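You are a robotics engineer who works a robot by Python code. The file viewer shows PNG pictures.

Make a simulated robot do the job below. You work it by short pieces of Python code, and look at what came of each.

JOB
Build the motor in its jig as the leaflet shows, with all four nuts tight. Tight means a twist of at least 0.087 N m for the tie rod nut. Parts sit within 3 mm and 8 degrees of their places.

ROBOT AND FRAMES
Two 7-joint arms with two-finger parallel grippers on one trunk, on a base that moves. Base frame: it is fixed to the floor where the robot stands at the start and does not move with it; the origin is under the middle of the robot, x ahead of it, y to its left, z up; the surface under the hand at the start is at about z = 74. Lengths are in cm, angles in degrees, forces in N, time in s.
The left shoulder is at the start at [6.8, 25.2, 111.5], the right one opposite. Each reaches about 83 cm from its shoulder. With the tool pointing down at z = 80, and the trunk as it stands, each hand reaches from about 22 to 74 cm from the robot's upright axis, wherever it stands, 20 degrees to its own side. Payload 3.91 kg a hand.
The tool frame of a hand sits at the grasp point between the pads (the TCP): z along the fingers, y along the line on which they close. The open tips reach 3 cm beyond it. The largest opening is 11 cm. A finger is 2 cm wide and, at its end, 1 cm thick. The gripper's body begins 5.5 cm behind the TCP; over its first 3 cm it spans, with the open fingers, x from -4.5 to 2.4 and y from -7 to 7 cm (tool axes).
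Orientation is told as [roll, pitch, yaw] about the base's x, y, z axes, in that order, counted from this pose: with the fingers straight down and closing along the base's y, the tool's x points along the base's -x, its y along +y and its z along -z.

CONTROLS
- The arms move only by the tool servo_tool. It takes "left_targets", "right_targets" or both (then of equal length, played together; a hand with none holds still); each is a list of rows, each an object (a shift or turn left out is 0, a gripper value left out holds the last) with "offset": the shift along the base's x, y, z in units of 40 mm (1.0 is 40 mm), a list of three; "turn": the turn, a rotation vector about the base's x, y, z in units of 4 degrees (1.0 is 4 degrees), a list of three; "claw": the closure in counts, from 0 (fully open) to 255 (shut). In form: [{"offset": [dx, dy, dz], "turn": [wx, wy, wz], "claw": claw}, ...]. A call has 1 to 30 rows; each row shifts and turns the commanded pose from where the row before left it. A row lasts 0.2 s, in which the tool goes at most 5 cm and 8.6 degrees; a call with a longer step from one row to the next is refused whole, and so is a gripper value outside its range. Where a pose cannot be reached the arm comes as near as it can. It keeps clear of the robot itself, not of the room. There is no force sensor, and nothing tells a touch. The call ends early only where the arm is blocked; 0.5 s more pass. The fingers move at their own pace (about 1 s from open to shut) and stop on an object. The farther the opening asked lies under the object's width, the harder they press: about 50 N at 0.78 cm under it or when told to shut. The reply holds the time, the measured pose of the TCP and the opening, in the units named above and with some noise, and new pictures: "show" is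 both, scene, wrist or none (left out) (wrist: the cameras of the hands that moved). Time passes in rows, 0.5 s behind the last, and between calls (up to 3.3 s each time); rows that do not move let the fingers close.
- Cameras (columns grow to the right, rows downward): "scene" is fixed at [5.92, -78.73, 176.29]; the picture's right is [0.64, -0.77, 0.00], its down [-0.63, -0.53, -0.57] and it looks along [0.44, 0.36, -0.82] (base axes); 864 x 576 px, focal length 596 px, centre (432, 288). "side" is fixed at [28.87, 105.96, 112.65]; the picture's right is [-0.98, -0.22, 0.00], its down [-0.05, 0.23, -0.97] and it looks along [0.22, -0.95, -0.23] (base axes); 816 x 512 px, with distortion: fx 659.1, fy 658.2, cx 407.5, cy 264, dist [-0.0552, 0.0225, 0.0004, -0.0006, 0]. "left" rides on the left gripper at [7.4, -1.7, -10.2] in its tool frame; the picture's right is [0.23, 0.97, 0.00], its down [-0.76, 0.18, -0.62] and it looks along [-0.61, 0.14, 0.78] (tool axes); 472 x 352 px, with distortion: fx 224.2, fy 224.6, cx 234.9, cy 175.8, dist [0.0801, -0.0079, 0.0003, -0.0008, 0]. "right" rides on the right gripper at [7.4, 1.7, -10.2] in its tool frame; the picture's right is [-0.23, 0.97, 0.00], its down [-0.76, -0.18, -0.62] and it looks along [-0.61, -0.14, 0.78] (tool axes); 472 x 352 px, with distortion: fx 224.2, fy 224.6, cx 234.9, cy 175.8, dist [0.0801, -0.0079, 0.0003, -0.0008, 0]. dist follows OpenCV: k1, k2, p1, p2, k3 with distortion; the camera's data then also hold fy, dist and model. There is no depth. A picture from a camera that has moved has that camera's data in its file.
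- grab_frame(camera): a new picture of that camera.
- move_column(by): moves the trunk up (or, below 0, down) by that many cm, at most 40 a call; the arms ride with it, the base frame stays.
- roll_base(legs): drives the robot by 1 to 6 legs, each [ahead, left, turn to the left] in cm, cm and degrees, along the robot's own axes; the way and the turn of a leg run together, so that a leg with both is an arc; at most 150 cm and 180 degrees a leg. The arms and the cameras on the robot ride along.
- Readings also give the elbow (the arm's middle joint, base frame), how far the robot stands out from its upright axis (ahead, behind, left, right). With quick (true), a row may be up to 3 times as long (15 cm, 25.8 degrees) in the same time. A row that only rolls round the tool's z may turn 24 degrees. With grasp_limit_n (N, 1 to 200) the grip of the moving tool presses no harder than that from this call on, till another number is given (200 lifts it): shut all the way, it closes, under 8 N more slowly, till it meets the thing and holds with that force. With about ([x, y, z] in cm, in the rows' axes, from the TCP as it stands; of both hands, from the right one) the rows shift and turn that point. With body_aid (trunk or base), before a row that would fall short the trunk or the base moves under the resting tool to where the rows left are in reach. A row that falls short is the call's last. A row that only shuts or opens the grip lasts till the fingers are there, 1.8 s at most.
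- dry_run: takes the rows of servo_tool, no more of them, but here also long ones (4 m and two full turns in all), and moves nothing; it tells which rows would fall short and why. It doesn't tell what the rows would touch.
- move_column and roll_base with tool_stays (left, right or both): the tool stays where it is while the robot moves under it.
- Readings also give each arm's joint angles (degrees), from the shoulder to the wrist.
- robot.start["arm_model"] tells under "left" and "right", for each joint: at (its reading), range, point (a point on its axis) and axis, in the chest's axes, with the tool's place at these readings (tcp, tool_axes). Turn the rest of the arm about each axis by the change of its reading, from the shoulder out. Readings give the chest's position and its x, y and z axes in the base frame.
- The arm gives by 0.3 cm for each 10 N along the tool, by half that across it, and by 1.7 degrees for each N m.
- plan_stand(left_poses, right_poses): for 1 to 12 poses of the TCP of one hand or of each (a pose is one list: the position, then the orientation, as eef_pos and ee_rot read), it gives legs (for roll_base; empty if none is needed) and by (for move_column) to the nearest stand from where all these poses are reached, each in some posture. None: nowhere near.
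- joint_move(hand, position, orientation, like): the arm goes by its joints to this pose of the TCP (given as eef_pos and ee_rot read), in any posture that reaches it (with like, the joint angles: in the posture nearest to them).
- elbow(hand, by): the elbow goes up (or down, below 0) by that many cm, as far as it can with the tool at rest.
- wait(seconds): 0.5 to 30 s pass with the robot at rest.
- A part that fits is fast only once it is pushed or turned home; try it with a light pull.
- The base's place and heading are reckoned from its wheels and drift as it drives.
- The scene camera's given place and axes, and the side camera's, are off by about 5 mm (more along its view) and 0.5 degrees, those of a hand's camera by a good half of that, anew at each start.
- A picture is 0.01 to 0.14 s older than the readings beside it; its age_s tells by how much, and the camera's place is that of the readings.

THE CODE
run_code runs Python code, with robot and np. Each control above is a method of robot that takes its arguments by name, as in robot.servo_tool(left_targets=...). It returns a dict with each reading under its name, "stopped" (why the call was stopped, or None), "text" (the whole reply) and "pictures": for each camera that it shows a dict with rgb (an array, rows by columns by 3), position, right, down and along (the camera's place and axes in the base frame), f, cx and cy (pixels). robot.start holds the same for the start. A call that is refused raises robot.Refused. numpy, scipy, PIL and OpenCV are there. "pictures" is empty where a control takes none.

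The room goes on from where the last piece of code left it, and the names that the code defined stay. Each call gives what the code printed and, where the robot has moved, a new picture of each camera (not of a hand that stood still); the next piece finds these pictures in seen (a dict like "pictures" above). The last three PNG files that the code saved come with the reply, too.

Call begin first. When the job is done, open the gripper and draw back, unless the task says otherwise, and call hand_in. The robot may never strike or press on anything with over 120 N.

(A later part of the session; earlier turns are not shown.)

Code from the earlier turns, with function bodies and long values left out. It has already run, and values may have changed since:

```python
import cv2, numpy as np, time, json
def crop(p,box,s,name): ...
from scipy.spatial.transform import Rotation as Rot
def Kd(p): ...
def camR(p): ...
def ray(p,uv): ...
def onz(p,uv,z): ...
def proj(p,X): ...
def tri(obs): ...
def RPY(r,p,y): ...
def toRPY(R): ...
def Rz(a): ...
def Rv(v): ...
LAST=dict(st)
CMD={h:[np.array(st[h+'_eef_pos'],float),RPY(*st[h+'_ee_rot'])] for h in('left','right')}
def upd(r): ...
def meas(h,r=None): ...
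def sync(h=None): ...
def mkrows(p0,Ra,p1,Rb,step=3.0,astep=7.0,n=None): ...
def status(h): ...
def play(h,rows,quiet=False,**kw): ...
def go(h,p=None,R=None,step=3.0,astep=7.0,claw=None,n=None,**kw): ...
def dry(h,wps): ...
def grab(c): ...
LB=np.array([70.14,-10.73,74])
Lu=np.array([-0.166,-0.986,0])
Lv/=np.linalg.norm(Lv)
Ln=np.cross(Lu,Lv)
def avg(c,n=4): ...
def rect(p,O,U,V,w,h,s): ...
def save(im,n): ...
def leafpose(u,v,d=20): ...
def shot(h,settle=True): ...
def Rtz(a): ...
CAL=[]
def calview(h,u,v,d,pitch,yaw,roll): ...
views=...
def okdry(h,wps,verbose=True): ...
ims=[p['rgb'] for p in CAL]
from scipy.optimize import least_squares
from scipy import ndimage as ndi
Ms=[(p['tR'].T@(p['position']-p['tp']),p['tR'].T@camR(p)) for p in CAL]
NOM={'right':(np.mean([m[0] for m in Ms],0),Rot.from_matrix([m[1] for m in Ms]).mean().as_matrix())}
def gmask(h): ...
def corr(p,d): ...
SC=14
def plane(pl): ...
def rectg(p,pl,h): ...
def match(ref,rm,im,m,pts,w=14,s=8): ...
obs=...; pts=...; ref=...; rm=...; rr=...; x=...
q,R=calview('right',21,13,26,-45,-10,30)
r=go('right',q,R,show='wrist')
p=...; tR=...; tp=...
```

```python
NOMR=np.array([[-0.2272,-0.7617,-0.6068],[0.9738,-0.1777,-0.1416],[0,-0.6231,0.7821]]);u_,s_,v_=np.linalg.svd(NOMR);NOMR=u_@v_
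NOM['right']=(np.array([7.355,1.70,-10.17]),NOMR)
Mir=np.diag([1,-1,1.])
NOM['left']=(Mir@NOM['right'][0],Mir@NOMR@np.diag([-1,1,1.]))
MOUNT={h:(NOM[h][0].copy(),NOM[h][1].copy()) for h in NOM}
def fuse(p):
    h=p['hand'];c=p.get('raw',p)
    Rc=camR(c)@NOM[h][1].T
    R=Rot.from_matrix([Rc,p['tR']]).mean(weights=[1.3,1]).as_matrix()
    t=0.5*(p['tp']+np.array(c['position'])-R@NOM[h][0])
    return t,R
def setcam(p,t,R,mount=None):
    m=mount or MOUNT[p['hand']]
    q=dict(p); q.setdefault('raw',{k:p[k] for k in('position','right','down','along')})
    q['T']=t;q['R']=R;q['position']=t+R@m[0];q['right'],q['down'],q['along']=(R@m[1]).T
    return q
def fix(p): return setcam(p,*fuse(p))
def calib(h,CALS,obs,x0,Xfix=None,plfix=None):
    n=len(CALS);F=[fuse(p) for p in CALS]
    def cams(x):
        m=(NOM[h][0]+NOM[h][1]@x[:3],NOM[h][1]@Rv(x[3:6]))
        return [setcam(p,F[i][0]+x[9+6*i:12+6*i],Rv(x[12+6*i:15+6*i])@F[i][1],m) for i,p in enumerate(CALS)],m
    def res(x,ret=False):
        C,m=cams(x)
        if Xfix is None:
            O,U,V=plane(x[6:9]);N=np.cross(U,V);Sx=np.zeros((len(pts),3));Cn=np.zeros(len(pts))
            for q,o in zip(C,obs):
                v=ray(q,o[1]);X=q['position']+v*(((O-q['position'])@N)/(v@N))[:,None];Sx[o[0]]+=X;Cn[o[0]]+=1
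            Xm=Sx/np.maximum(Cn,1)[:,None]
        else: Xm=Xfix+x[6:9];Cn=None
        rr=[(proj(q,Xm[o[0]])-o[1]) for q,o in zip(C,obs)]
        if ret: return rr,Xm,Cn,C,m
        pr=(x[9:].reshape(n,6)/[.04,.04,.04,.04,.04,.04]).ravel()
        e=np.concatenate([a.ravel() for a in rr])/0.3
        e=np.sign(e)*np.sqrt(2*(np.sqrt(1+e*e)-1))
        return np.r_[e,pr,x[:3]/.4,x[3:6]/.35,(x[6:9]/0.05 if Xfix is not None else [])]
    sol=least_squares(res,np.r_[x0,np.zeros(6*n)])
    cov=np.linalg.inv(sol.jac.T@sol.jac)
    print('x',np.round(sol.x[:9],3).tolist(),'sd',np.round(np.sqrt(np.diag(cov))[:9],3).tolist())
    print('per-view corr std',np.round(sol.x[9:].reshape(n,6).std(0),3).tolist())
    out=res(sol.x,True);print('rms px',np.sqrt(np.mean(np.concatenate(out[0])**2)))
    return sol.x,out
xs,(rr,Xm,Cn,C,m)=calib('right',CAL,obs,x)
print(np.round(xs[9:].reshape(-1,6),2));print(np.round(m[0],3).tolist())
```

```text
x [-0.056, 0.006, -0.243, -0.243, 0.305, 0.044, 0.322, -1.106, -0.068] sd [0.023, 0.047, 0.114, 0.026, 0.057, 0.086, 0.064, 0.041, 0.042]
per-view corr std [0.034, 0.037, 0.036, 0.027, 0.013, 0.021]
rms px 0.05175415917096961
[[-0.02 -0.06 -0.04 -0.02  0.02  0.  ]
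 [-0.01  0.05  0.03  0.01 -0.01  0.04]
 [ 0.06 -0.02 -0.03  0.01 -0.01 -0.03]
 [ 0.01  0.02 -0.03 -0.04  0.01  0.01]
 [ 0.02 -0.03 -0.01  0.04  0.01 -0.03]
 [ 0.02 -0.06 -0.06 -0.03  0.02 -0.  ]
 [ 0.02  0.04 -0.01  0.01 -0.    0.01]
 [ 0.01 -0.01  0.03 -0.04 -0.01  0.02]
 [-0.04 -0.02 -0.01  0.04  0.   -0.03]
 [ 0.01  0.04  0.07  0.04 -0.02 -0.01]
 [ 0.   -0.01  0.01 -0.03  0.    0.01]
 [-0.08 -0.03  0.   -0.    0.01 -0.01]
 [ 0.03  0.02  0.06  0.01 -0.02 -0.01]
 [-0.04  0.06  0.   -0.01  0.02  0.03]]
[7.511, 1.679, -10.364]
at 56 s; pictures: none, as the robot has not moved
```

```python
MOUNT['right']=m
LEAF=dict(X=Xm.copy(),pl=xs[6:9].copy(),pts=pts.copy(),ref=ref.copy(),rm=rm.copy(),plref=x[6:].copy(),Cn=Cn.copy())
CALR=(CAL,obs,xs)
def look(h,T,d,yaw=0,pitch=0,off=20,roll=0):
    R=Rz(yaw)@RPY(roll,pitch,0)
    a=np.radians(off)
    dirn=np.array([-np.sin(a),-0.23*np.sin(a) if h=='right' else 0.23*np.sin(a),np.cos(a)]);dirn/=np.linalg.norm(dirn)
    return np.array(T,float)-d*(R@dirn)-R@MOUNT[h][0],R
def snap(h,settle=True): return fix(shot(h,settle))
def sheet(ps,name,s=2,cols=2):
    ims=[cv2.resize((p['rgb'] if isinstance(p,dict) else p),None,fx=s,fy=s,interpolation=cv2.INTER_CUBIC) for p in ps]
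    while len(ims)%cols: ims.append(ims[0]*0)
    save(np.vstack([np.hstack(ims[i:i+cols]) for i in range(0,len(ims),cols)]),name)
def tour(h,poses,step=3):
    out=[]
    for q,R in poses:
        if not okdry(h,[(q,R)]): continue
        r=go(h,q,R,step=step,quiet=True)
        if r['stopped']: break
        out.append(snap(h)); print(np.round(q,1),toRPY(R),LAST[h+'_joint angles'],LAST[h+'_elbow'],LAST['chest position'])
    return out
JG=np.array([43.4,-18.9,79.3])
okdry('left',[([40,22,105],[0,0,0])]) and go('left',[40,22,105],[0,0,0])
VJ=tour('right',[look('right',JG,26,yaw=-10),look('right',JG,26,yaw=50),look('right',JG,26,yaw=110),look('right',JG,24,yaw=30,pitch=-25)])
sheet(VJ,'a.png')
```

```text
left pos [ 40.11  22.17 105.2 ] rpy [ 0.  -0.1  0. ] gap 10.96 err [0.11 0.17 0.2 ] [ 0.  -0.1  0. ] J [132.3, 52.6, -80.2, 123.1, 108.2, -102.2, 73.1] t 58.2
[ 42.1 -18.3  93.3] [  0.   0. -10.] [-44.8, 134.9, 71.2, 122.5, 96.8, -78.6, 84.9] [31.28, -46.62, 118.33] [4.94, 0.09, 112.85]
[ 42.3 -19.7  93.3] [ 0.  0. 50.] [-46.3, 132.1, 72.5, 123.0, 95.4, -79.6, 23.1] [30.39, -47.7, 117.95] [4.86, -0.09, 113.03]
[ 43.5 -20.3  93.3] [  0.   0. 110.] [-45.4, 131.5, 72.9, 120.9, 96.2, -80.2, -39.5] [30.4, -48.39, 117.45] [5.09, 0.0, 112.44]
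right hand would fall short: row 5 (row 5: joint 4 at its end (1 is at the shoulder); short by 0.5 cm and 5.0 degrees; the last pose is in reach with the trunk moved by 5.0 cm; with body_aid the robot looks for a place from which the rows are in reach)
at 66 s; pictures: scene, right, left, side, a.png
```

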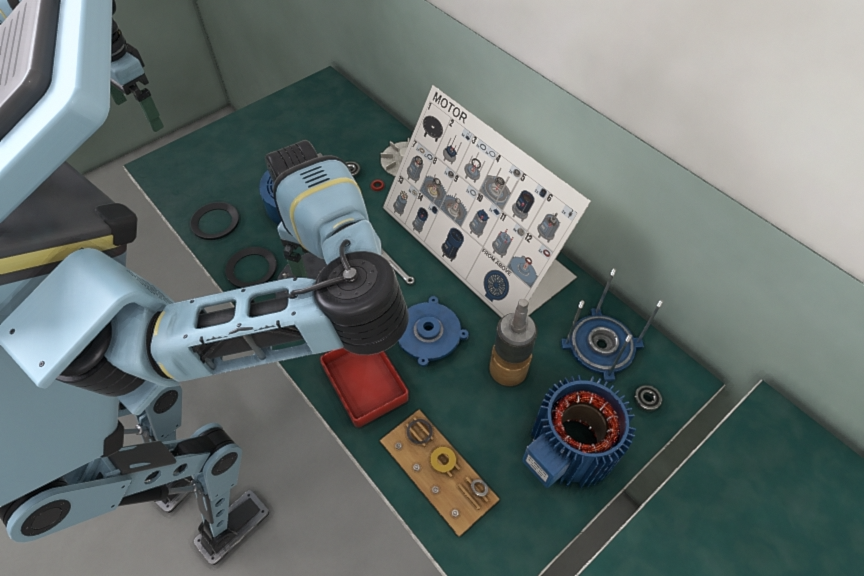

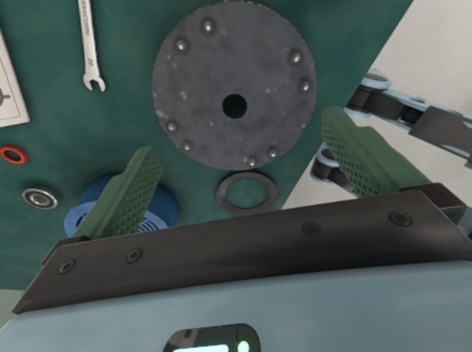

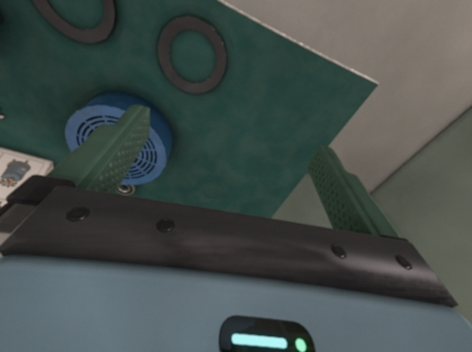

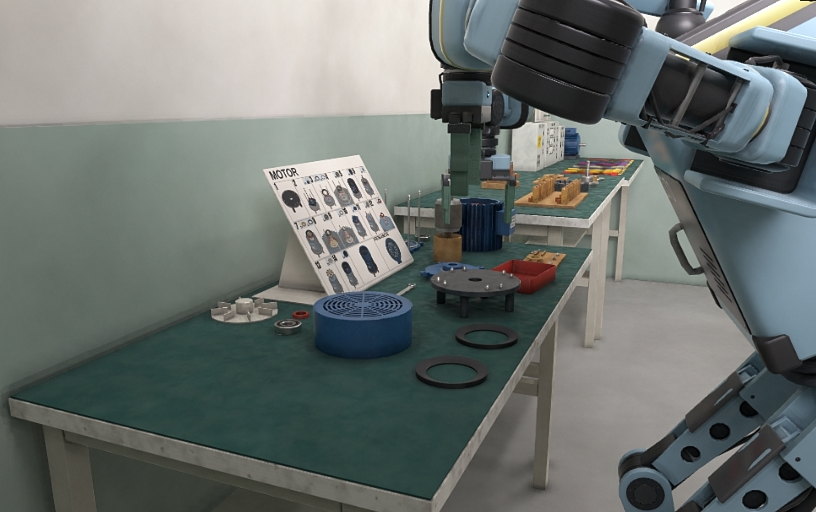

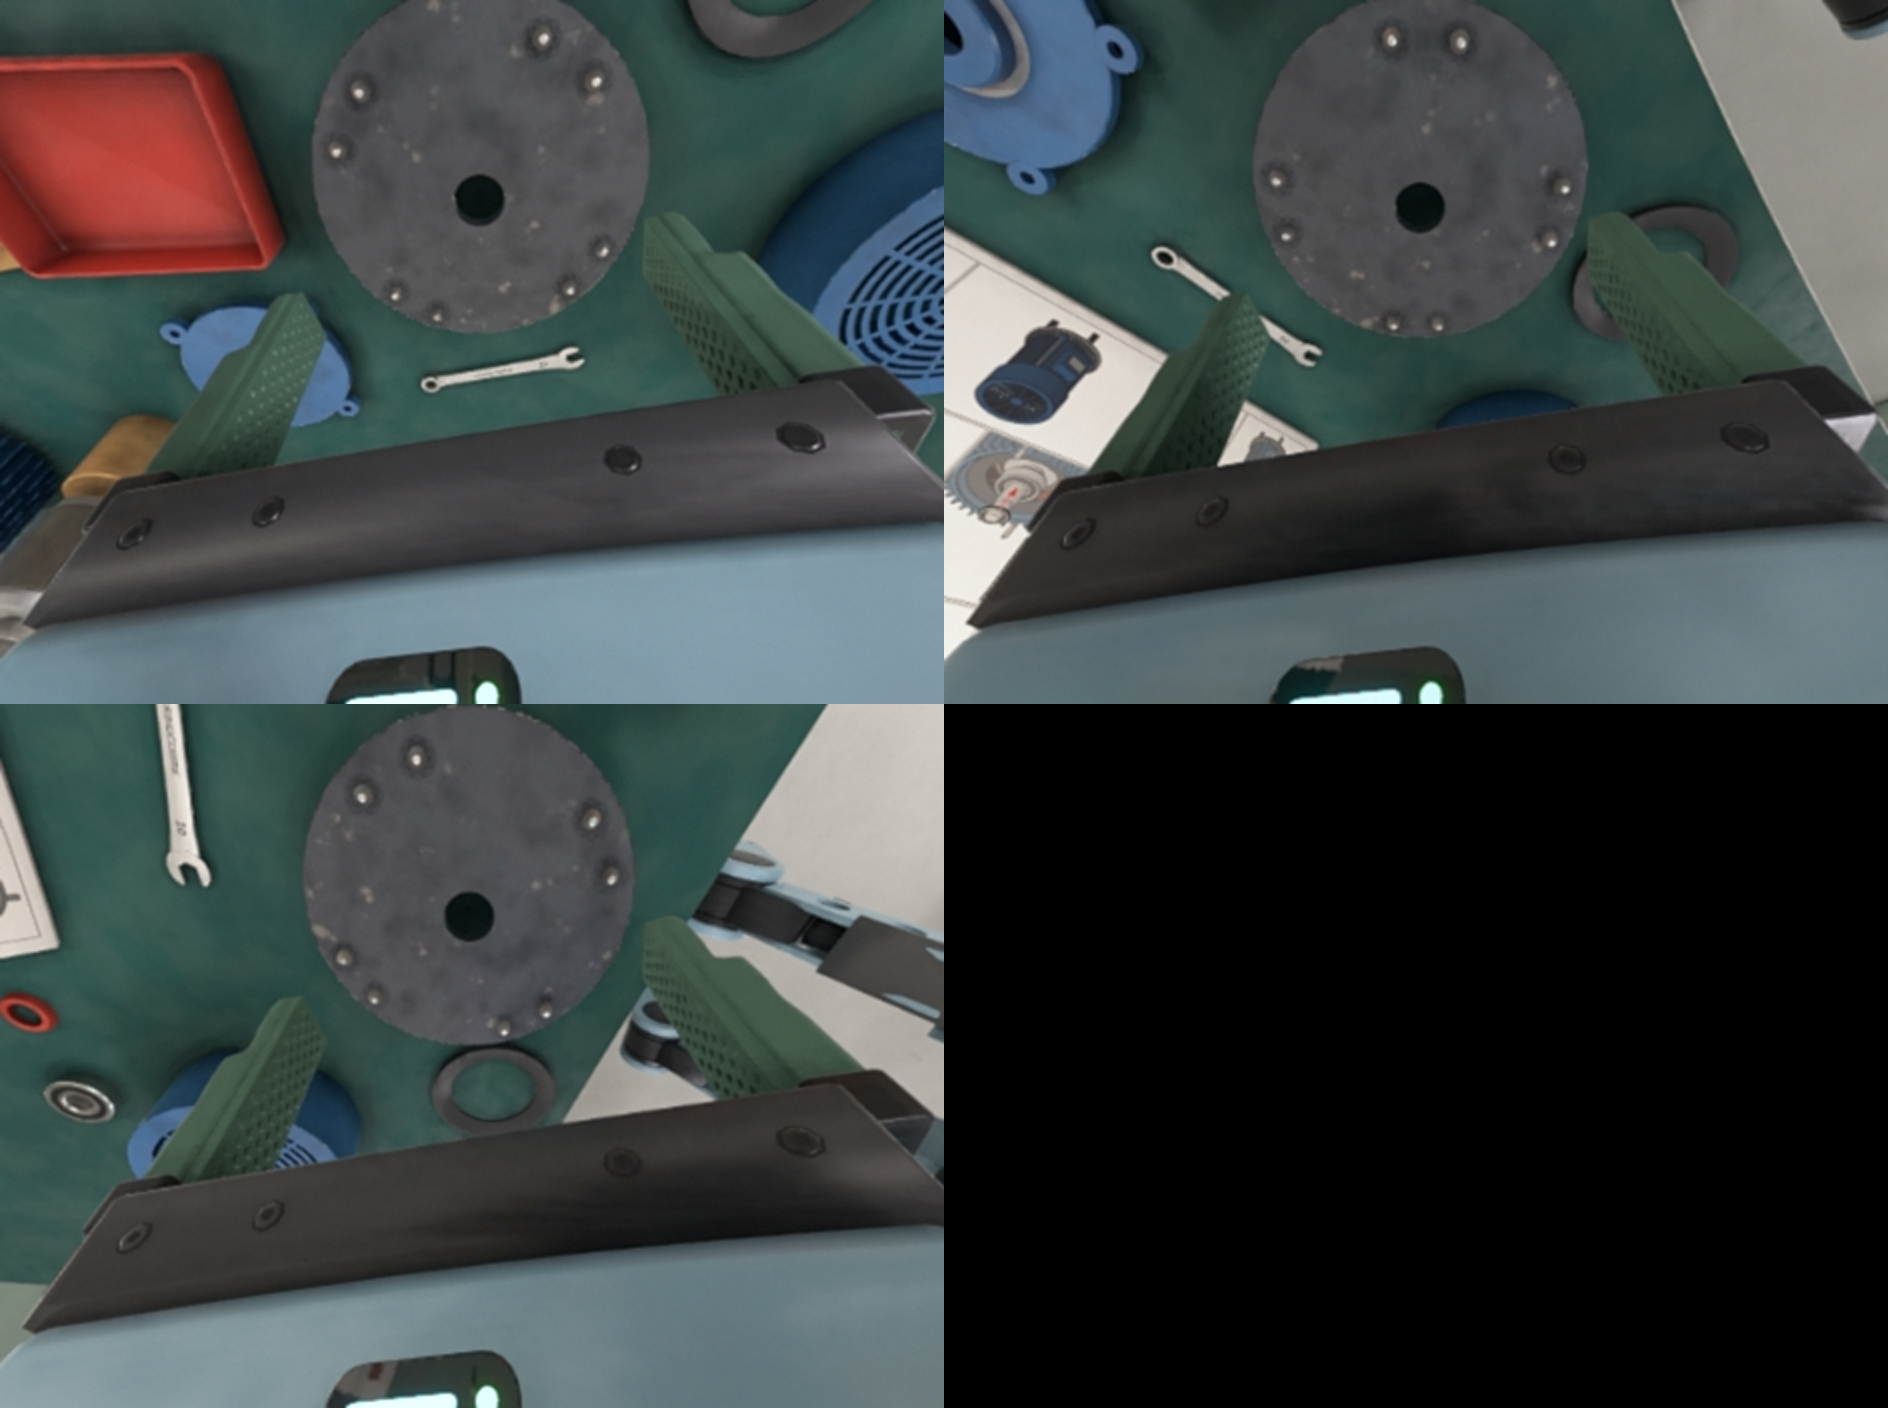

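```python
def circ(c,r,a=None,n=None,N=72):
    a=np.linspace(0,2*np.pi,N,endpoint=False) if a is None else np.radians(a)
    P=np.c_[r*np.cos(a),r*np.sin(a),0*a]
    if n is not None: P=P@np.asarray(n).T
    return P+np.array(c,float)
def samp(im,uv):
    uv=np.asarray(uv,np.float32)
    return cv2.remap(im,uv[...,0],uv[...,1],cv2.INTER_CUBIC,borderMode=cv2.BORDER_REPLICATE)
def edges(p,X,Xt,s=2.0,mask=None,thr=4,pol=None):
    # X: 3d curve points, Xt: the same moved a little outward; returns idx, uv, normal
    im=p['rgb'].astype(np.float32)
    uv=proj(p,X).reshape(-1,2); t=np.gradient(uv,axis=0); nn=np.c_[t[:,1],-t[:,0]]; nn/=np.linalg.norm(nn,axis=1,keepdims=True)+1e-9
    nn*=np.sign(((proj(p,Xt).reshape(-1,2)-uv)*nn).sum(1))[:,None]
    tt=np.c_[-nn[:,1],nn[:,0]]
    ds=np.arange(-s-.75,s+.76,.25)
    pr=sum(samp(im,uv[:,None]+ds[None,:,None]*nn[:,None]+k*tt[:,None]) for k in(-.7,0,.7))/3
    g=(pr[:,4:]-pr[:,:-4]);d2=ds[2:-2]
    G=np.linalg.norm(g,axis=2)/1.73 if pol is None else g@np.array(pol,float)
    j=G.argmax(1);ok=(j>0)&(j<G.shape[1]-1);j=np.clip(j,1,G.shape[1]-2);i=np.arange(len(j))
    a,b,c=G[i,j-1],G[i,j],G[i,j+1];d=d2[j]+.25*0.5*(a-c)/np.minimum(a-2*b+c,-1e-6)
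    e=uv+d[:,None]*nn;H,W=im.shape[:2]
    ok&=(b>thr)&(e[:,0]>2)&(e[:,1]>2)&(e[:,0]<W-3)&(e[:,1]<H-3)
    if mask is None: mask=p.get('mask')
    if mask is not None: ok&=mask[np.clip(e[:,1].round().astype(int),0,H-1),np.clip(e[:,0].round().astype(int),0,W-1)]>0
    return np.where(ok)[0],e[ok],nn[ok]
def fitmodel(views,model,x0,free=None,ss=(3,2,1.2),thr=4,prior=None,verbose=True):
    # model(x,p)-> list of (X,Xout,pol)
    x=np.array(x0,float);free=list(range(len(x))) if free is None else list(free)
    for s in ss:
        E=[[edges(p,X,Xo,s,thr=thr,pol=pol) for X,Xo,pol in model(x,p)] for p in views]
        def res(y):
            z=x.copy();z[free]=y;o=[]
            for p,Ep in zip(views,E):
                for (X,Xo,pol),(i,e,nn) in zip(model(z,p),Ep):
                    if len(i): o.append(((proj(p,X[i]).reshape(-1,2)-e)*nn).sum(1))
            if prior is not None: o.append(prior(z))
            return np.concatenate(o)
        sol=least_squares(res,x[free],loss='cauchy',f_scale=0.25,diff_step=None,x_scale='jac');x[free]=sol.x
    r=res(sol.x)
    if verbose: print('fit',np.round(x,3).tolist(),'n',[[len(e[0]) for e in Ep] for Ep in E],'mad px',round(float(np.median(abs(r)))*1.48,3))
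    return x
def arc(p,c,half,center,N=40):
    d=np.array(p['position'])-c; a0=np.degrees(np.arctan2(d[1],d[0]))+center
    return np.linspace(a0-half,a0+half,N)
def C_(c,r,a=None,pol=None,n=None,N=72): return (circ(c,r,a,n,N),circ(c,r+.05,a,n,N),pol)
def over(p,curves=(),box=None,s=4,pts=(),pad=15,gain=1.0,dots=True):
    curves=[c[0] if isinstance(c,tuple) else c for c in curves]
    H,W=p['rgb'].shape[:2]
    if box is None:
        uv=np.vstack([proj(p,c).reshape(-1,2) for c in list(curves)+list(pts)]);box=(*(uv.min(0)-pad),*(uv.max(0)+pad))
    x0,y0,x1,y1=[int(round(v)) for v in box];x0=max(x0,0);y0=max(y0,0);x1=min(x1,W);y1=min(y1,H)
    if s>40: s=max(1,int(s/max(x1-x0,y1-y0)))
    im=cv2.resize(p['rgb'][y0:y1,x0:x1],None,fx=s,fy=s,interpolation=cv2.INTER_CUBIC)
    if gain!=1: im=(255*(im/255.)**(1/gain)).astype(np.uint8)
    cols=[(255,255,0),(255,0,255),(0,255,255),(0,255,0),(255,128,0),(255,0,0)]
    for k,c in enumerate(curves):
        for u in proj(p,c).reshape(-1,2): cv2.circle(im,tuple(np.round(((u-[x0,y0])+.5)*s-.5).astype(int).tolist()),1,cols[k%6],-1)
    for c in pts:
        for u in proj(p,c).reshape(-1,2): cv2.drawMarker(im,tuple(np.round(((u-[x0,y0])+.5)*s-.5).astype(int).tolist()),(255,0,0),cv2.MARKER_CROSS,9,1)
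    return im
def tile(ims,name,cols=2):
    H=max(i.shape[0] for i in ims);W=max(i.shape[1] for i in ims)
    ims=[np.pad(i,((0,H-i.shape[0]+4),(0,W-i.shape[1]+4),(0,0))) for i in ims]
    while len(ims)%cols: ims.append(ims[0]*0)
    save(np.vstack([np.hstack(ims[i:i+cols]) for i in range(0,len(ims),cols)]),name)
def top(p,c,w,z=None,s=None,gain=1.0,grid=True):
    # view from above on the plane z: up = +x, left = +y
    c=np.array(c,float); z=c[2] if z is None else z; s=s or 800/w
    im=rect(p,np.array([c[0]+w/2,c[1]+w/2,z]),np.array([0,-1.,0]),np.array([-1.,0,0]),w,w,s)
    if gain!=1: im=(255*(im/255.)**(1/gain)).astype(np.uint8)
    im=np.ascontiguousarray(im)
    if grid:
        stp=1 if w<=14 else 2 if w<30 else 5
        for v in np.arange(np.ceil((c[0]-w/2)/stp)*stp,c[0]+w/2,stp):
            y=int(round((c[0]+w/2-v)*s));cv2.line(im,(0,y),(10,y),(255,255,0),1);cv2.putText(im,'%g'%v,(12,y+4),0,.45,(255,255,0),1)
        for v in np.arange(np.ceil((c[1]-w/2)/stp)*stp,c[1]+w/2,stp):
            xx=int(round((c[1]+w/2-v)*s));cv2.line(im,(xx,0),(xx,10),(255,255,0),1);cv2.putText(im,'%g'%v,(xx-12,24),0,.45,(255,255,0),1)
    return im
for p in VJ: p['mask']=gmask('right')
print(tri([(VJ[0],(239.5,99.5)),(VJ[1],(238,103.5)),(VJ[2],(234.3,106))]))
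c0=tri([(VJ[0],(239.5,99.5)),(VJ[1],(238,103.5)),(VJ[2],(234.3,106))])[0]
print(np.linalg.norm(onz(VJ[2],(152,86),c0[2])-c0))
mj=lambda x,p:[C_(x[:3],x[3],N=120),C_(x[:3],x[4],N=30)]
xj=fitmodel(VJ,mj,[*c0,8.6,1.3],ss=(5,3,2,1.2))
tile([top(p,xj[:3],20,gain=1.3) for p in VJ]+[over(VJ[2],mj(xj,VJ[2]))],'a.png')
```

```text
(array([ 43.41, -18.71,  79.4 ]), [array([0. , 0.1]), array([ 0.1, -0.2]), array([-0.1,  0.1])])
8.75386916122669
fit [43.445, -18.749, 79.597, 8.759, 1.367] n [[102, 30], [107, 30], [105, 30]] mad px 0.302
at 66 s; pictures: a.png
```

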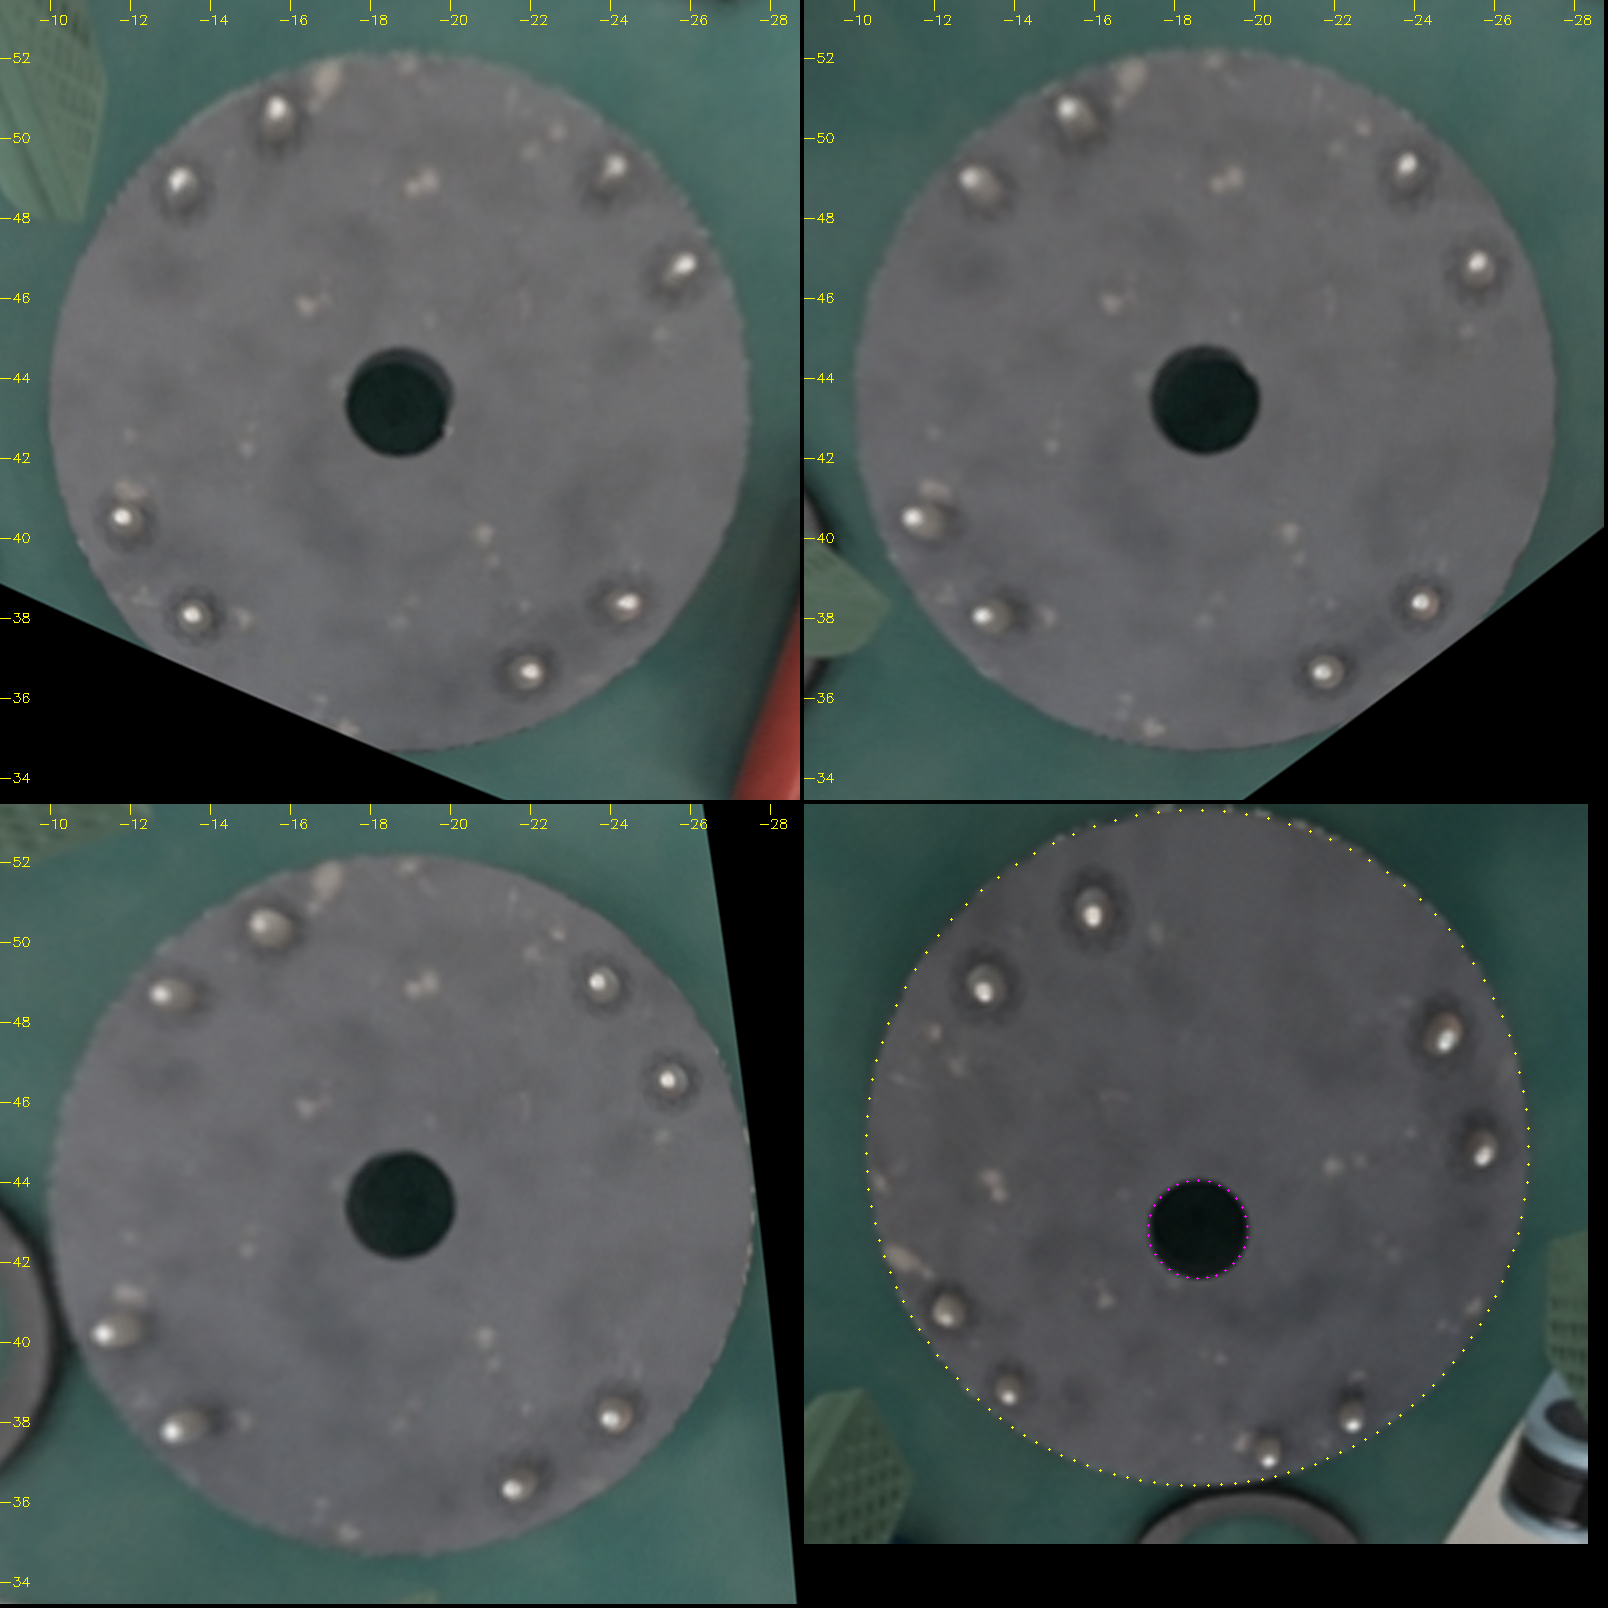

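```python
VJ+=tour('right',[look('right',JG,22,yaw=170)])
go('right',[45,-25,96],[0,0,85],quiet=True)
VB=tour('right',[look('right',[51.4,-39.9,75],26,yaw=0),look('right',[51.4,-39.9,75],24,yaw=70),look('right',[31.5,-58.5,75],24,yaw=-10),look('right',[31.5,-58.5,75],24,yaw=-70)])
sheet(VB,'a.png')
```

```text
[ 43.4 -18.9  89.5] [  0.   0. 170.] [-49.0, 134.2, 71.0, 120.6, 92.1, -76.8, -96.7] [31.64, -47.01, 115.61] [5.12, -0.02, 112.13]
[ 50.  -39.5  89. ] [0. 0. 0.] [-43.1, 115.5, 62.4, 100.8, 95.0, -77.7, 33.9] [23.32, -53.81, 114.59] [5.17, -0.04, 111.74]
[ 51.  -40.5  87.1] [ 0.  0. 70.] [-45.6, 116.4, 61.9, 97.5, 94.8, -74.9, -38.2] [23.8, -53.75, 113.87] [5.23, -0.07, 111.77]
[ 30.9 -58.2  87.1] [  0.   0. -10.] [-36.0, 71.0, 61.4, 110.6, 80.6, -89.3, 13.7] [-0.17, -57.31, 107.37] [4.9, 0.0, 112.96]
[ 31.5 -57.8  87.1] [  0.   0. -70.] [-33.3, 72.1, 59.1, 110.2, 80.7, -90.1, 74.6] [0.62, -57.64, 107.11] [5.02, 0.02, 112.94]
at 84 s; pictures: scene, right, side, a.png
```

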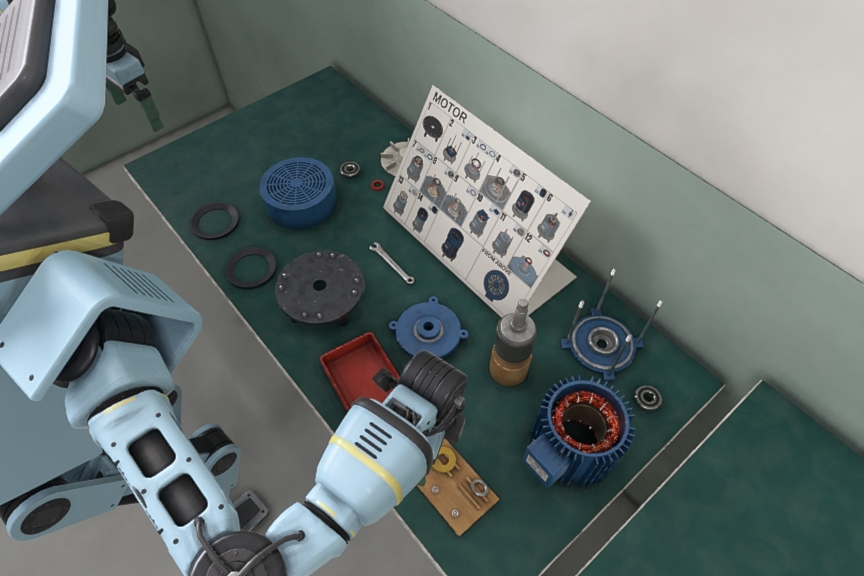

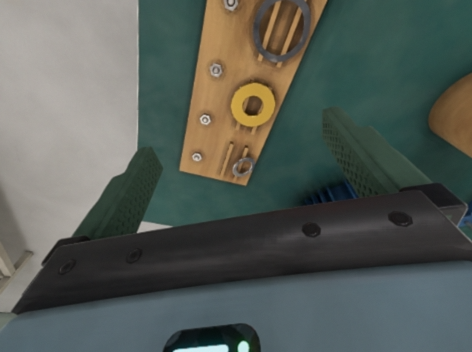

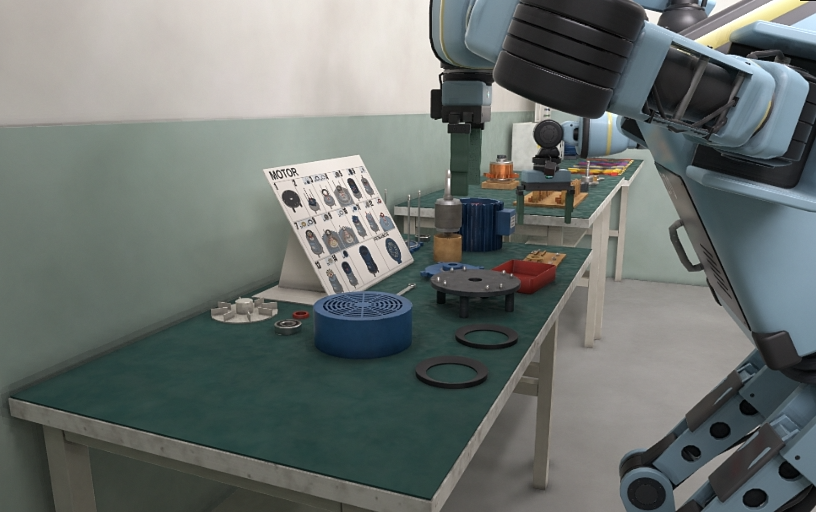

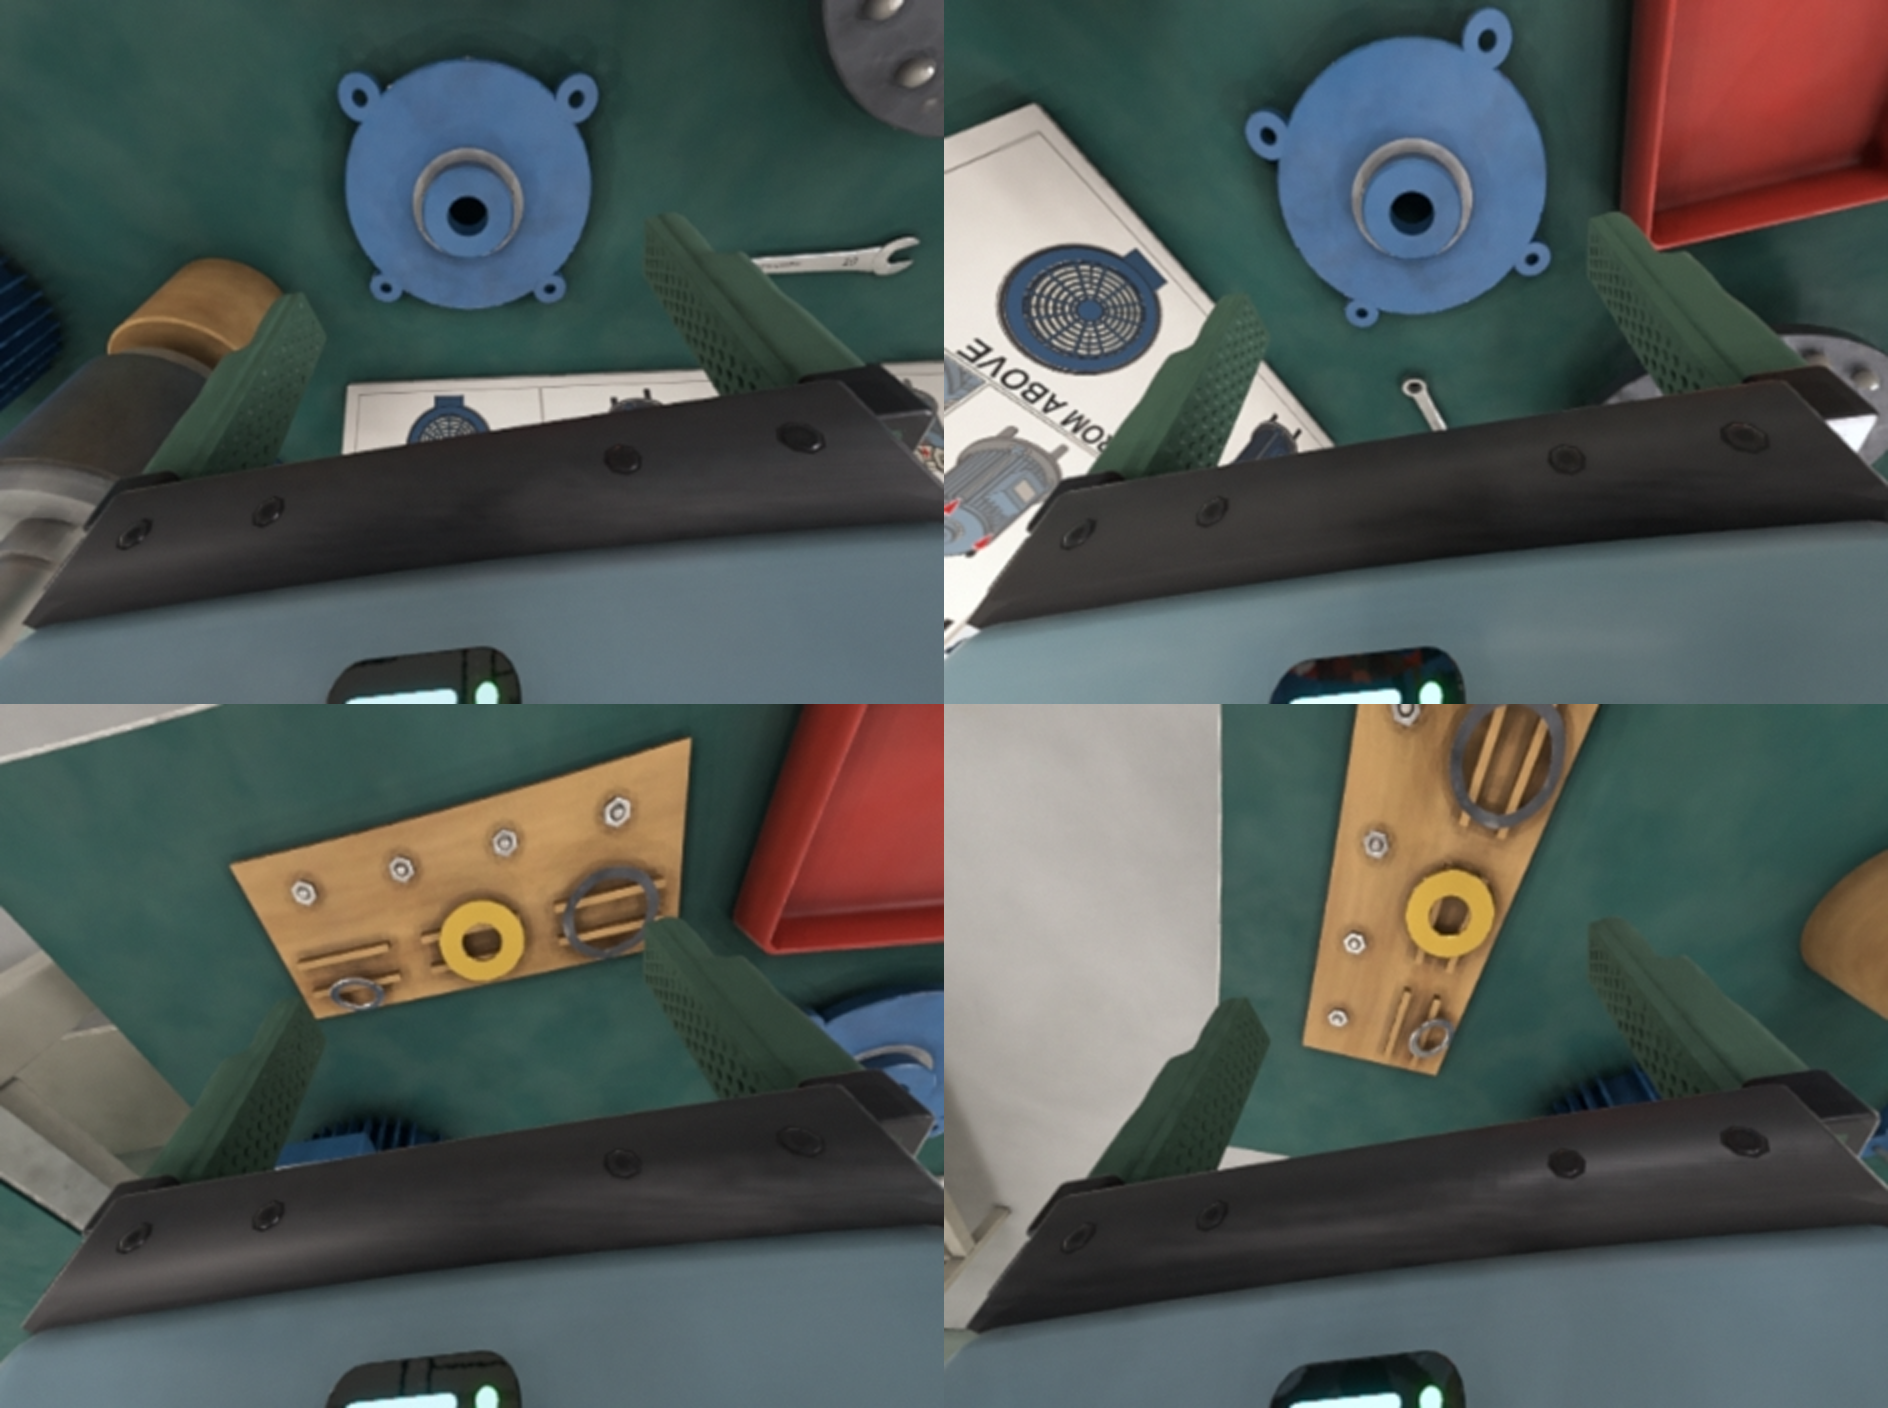

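```python
VB2=tour('right',[look('right',[31.5,-64,75],18,yaw=-100,off=24),look('right',[31.5,-64,75],18,yaw=-10,off=24),look('right',[31.5,-64,75],18,yaw=80,off=24),look('right',[32.5,-54,75],18,yaw=80,off=24),look('right',[32.5,-54,75],18,yaw=-10,off=24),look('right',[32.5,-54,75],18,yaw=-100,off=24)])
sheet([p['rgb'][:220,90:380] for p in VB2],'a.png',s=3,cols=2)
```

```text
[ 31.5 -64.2  81. ] [   0.    0. -100.] [-32.6, 75.0, 48.2, 93.9, 81.8, -77.9, 92.7] [2.63, -58.0, 107.2] [4.87, 0.07, 113.1]
[ 31.7 -64.   81. ] [  0.   0. -10.] [-33.0, 75.9, 46.9, 93.9, 81.6, -76.1, 3.7] [2.16, -58.23, 108.02] [4.88, -0.11, 113.47]
[ 31.5 -63.8  81. ] [ 0.  0. 80.] [-34.7, 75.5, 48.7, 94.7, 82.0, -75.8, -86.2] [1.83, -58.02, 108.02] [4.82, -0.04, 113.38]
[ 32.5 -53.8  81. ] [ 0.  0. 80.] [-33.1, 75.9, 46.4, 113.2, 77.4, -78.0, -66.9] [2.25, -58.14, 107.03] [5.07, -0.02, 112.63]
[ 32.7 -54.   81. ] [  0.   0. -10.] [-30.0, 75.7, 44.0, 112.5, 76.7, -79.1, 22.6] [2.62, -58.0, 106.63] [5.06, -0.02, 112.68]
[ 32.5 -54.2  81. ] [   0.    0. -100.] [-24.5, 74.0, 40.0, 112.0, 75.8, -81.4, 111.6] [2.51, -57.83, 105.42] [4.86, -0.01, 112.93]
at 102 s; pictures: scene, right, side, a.png
```

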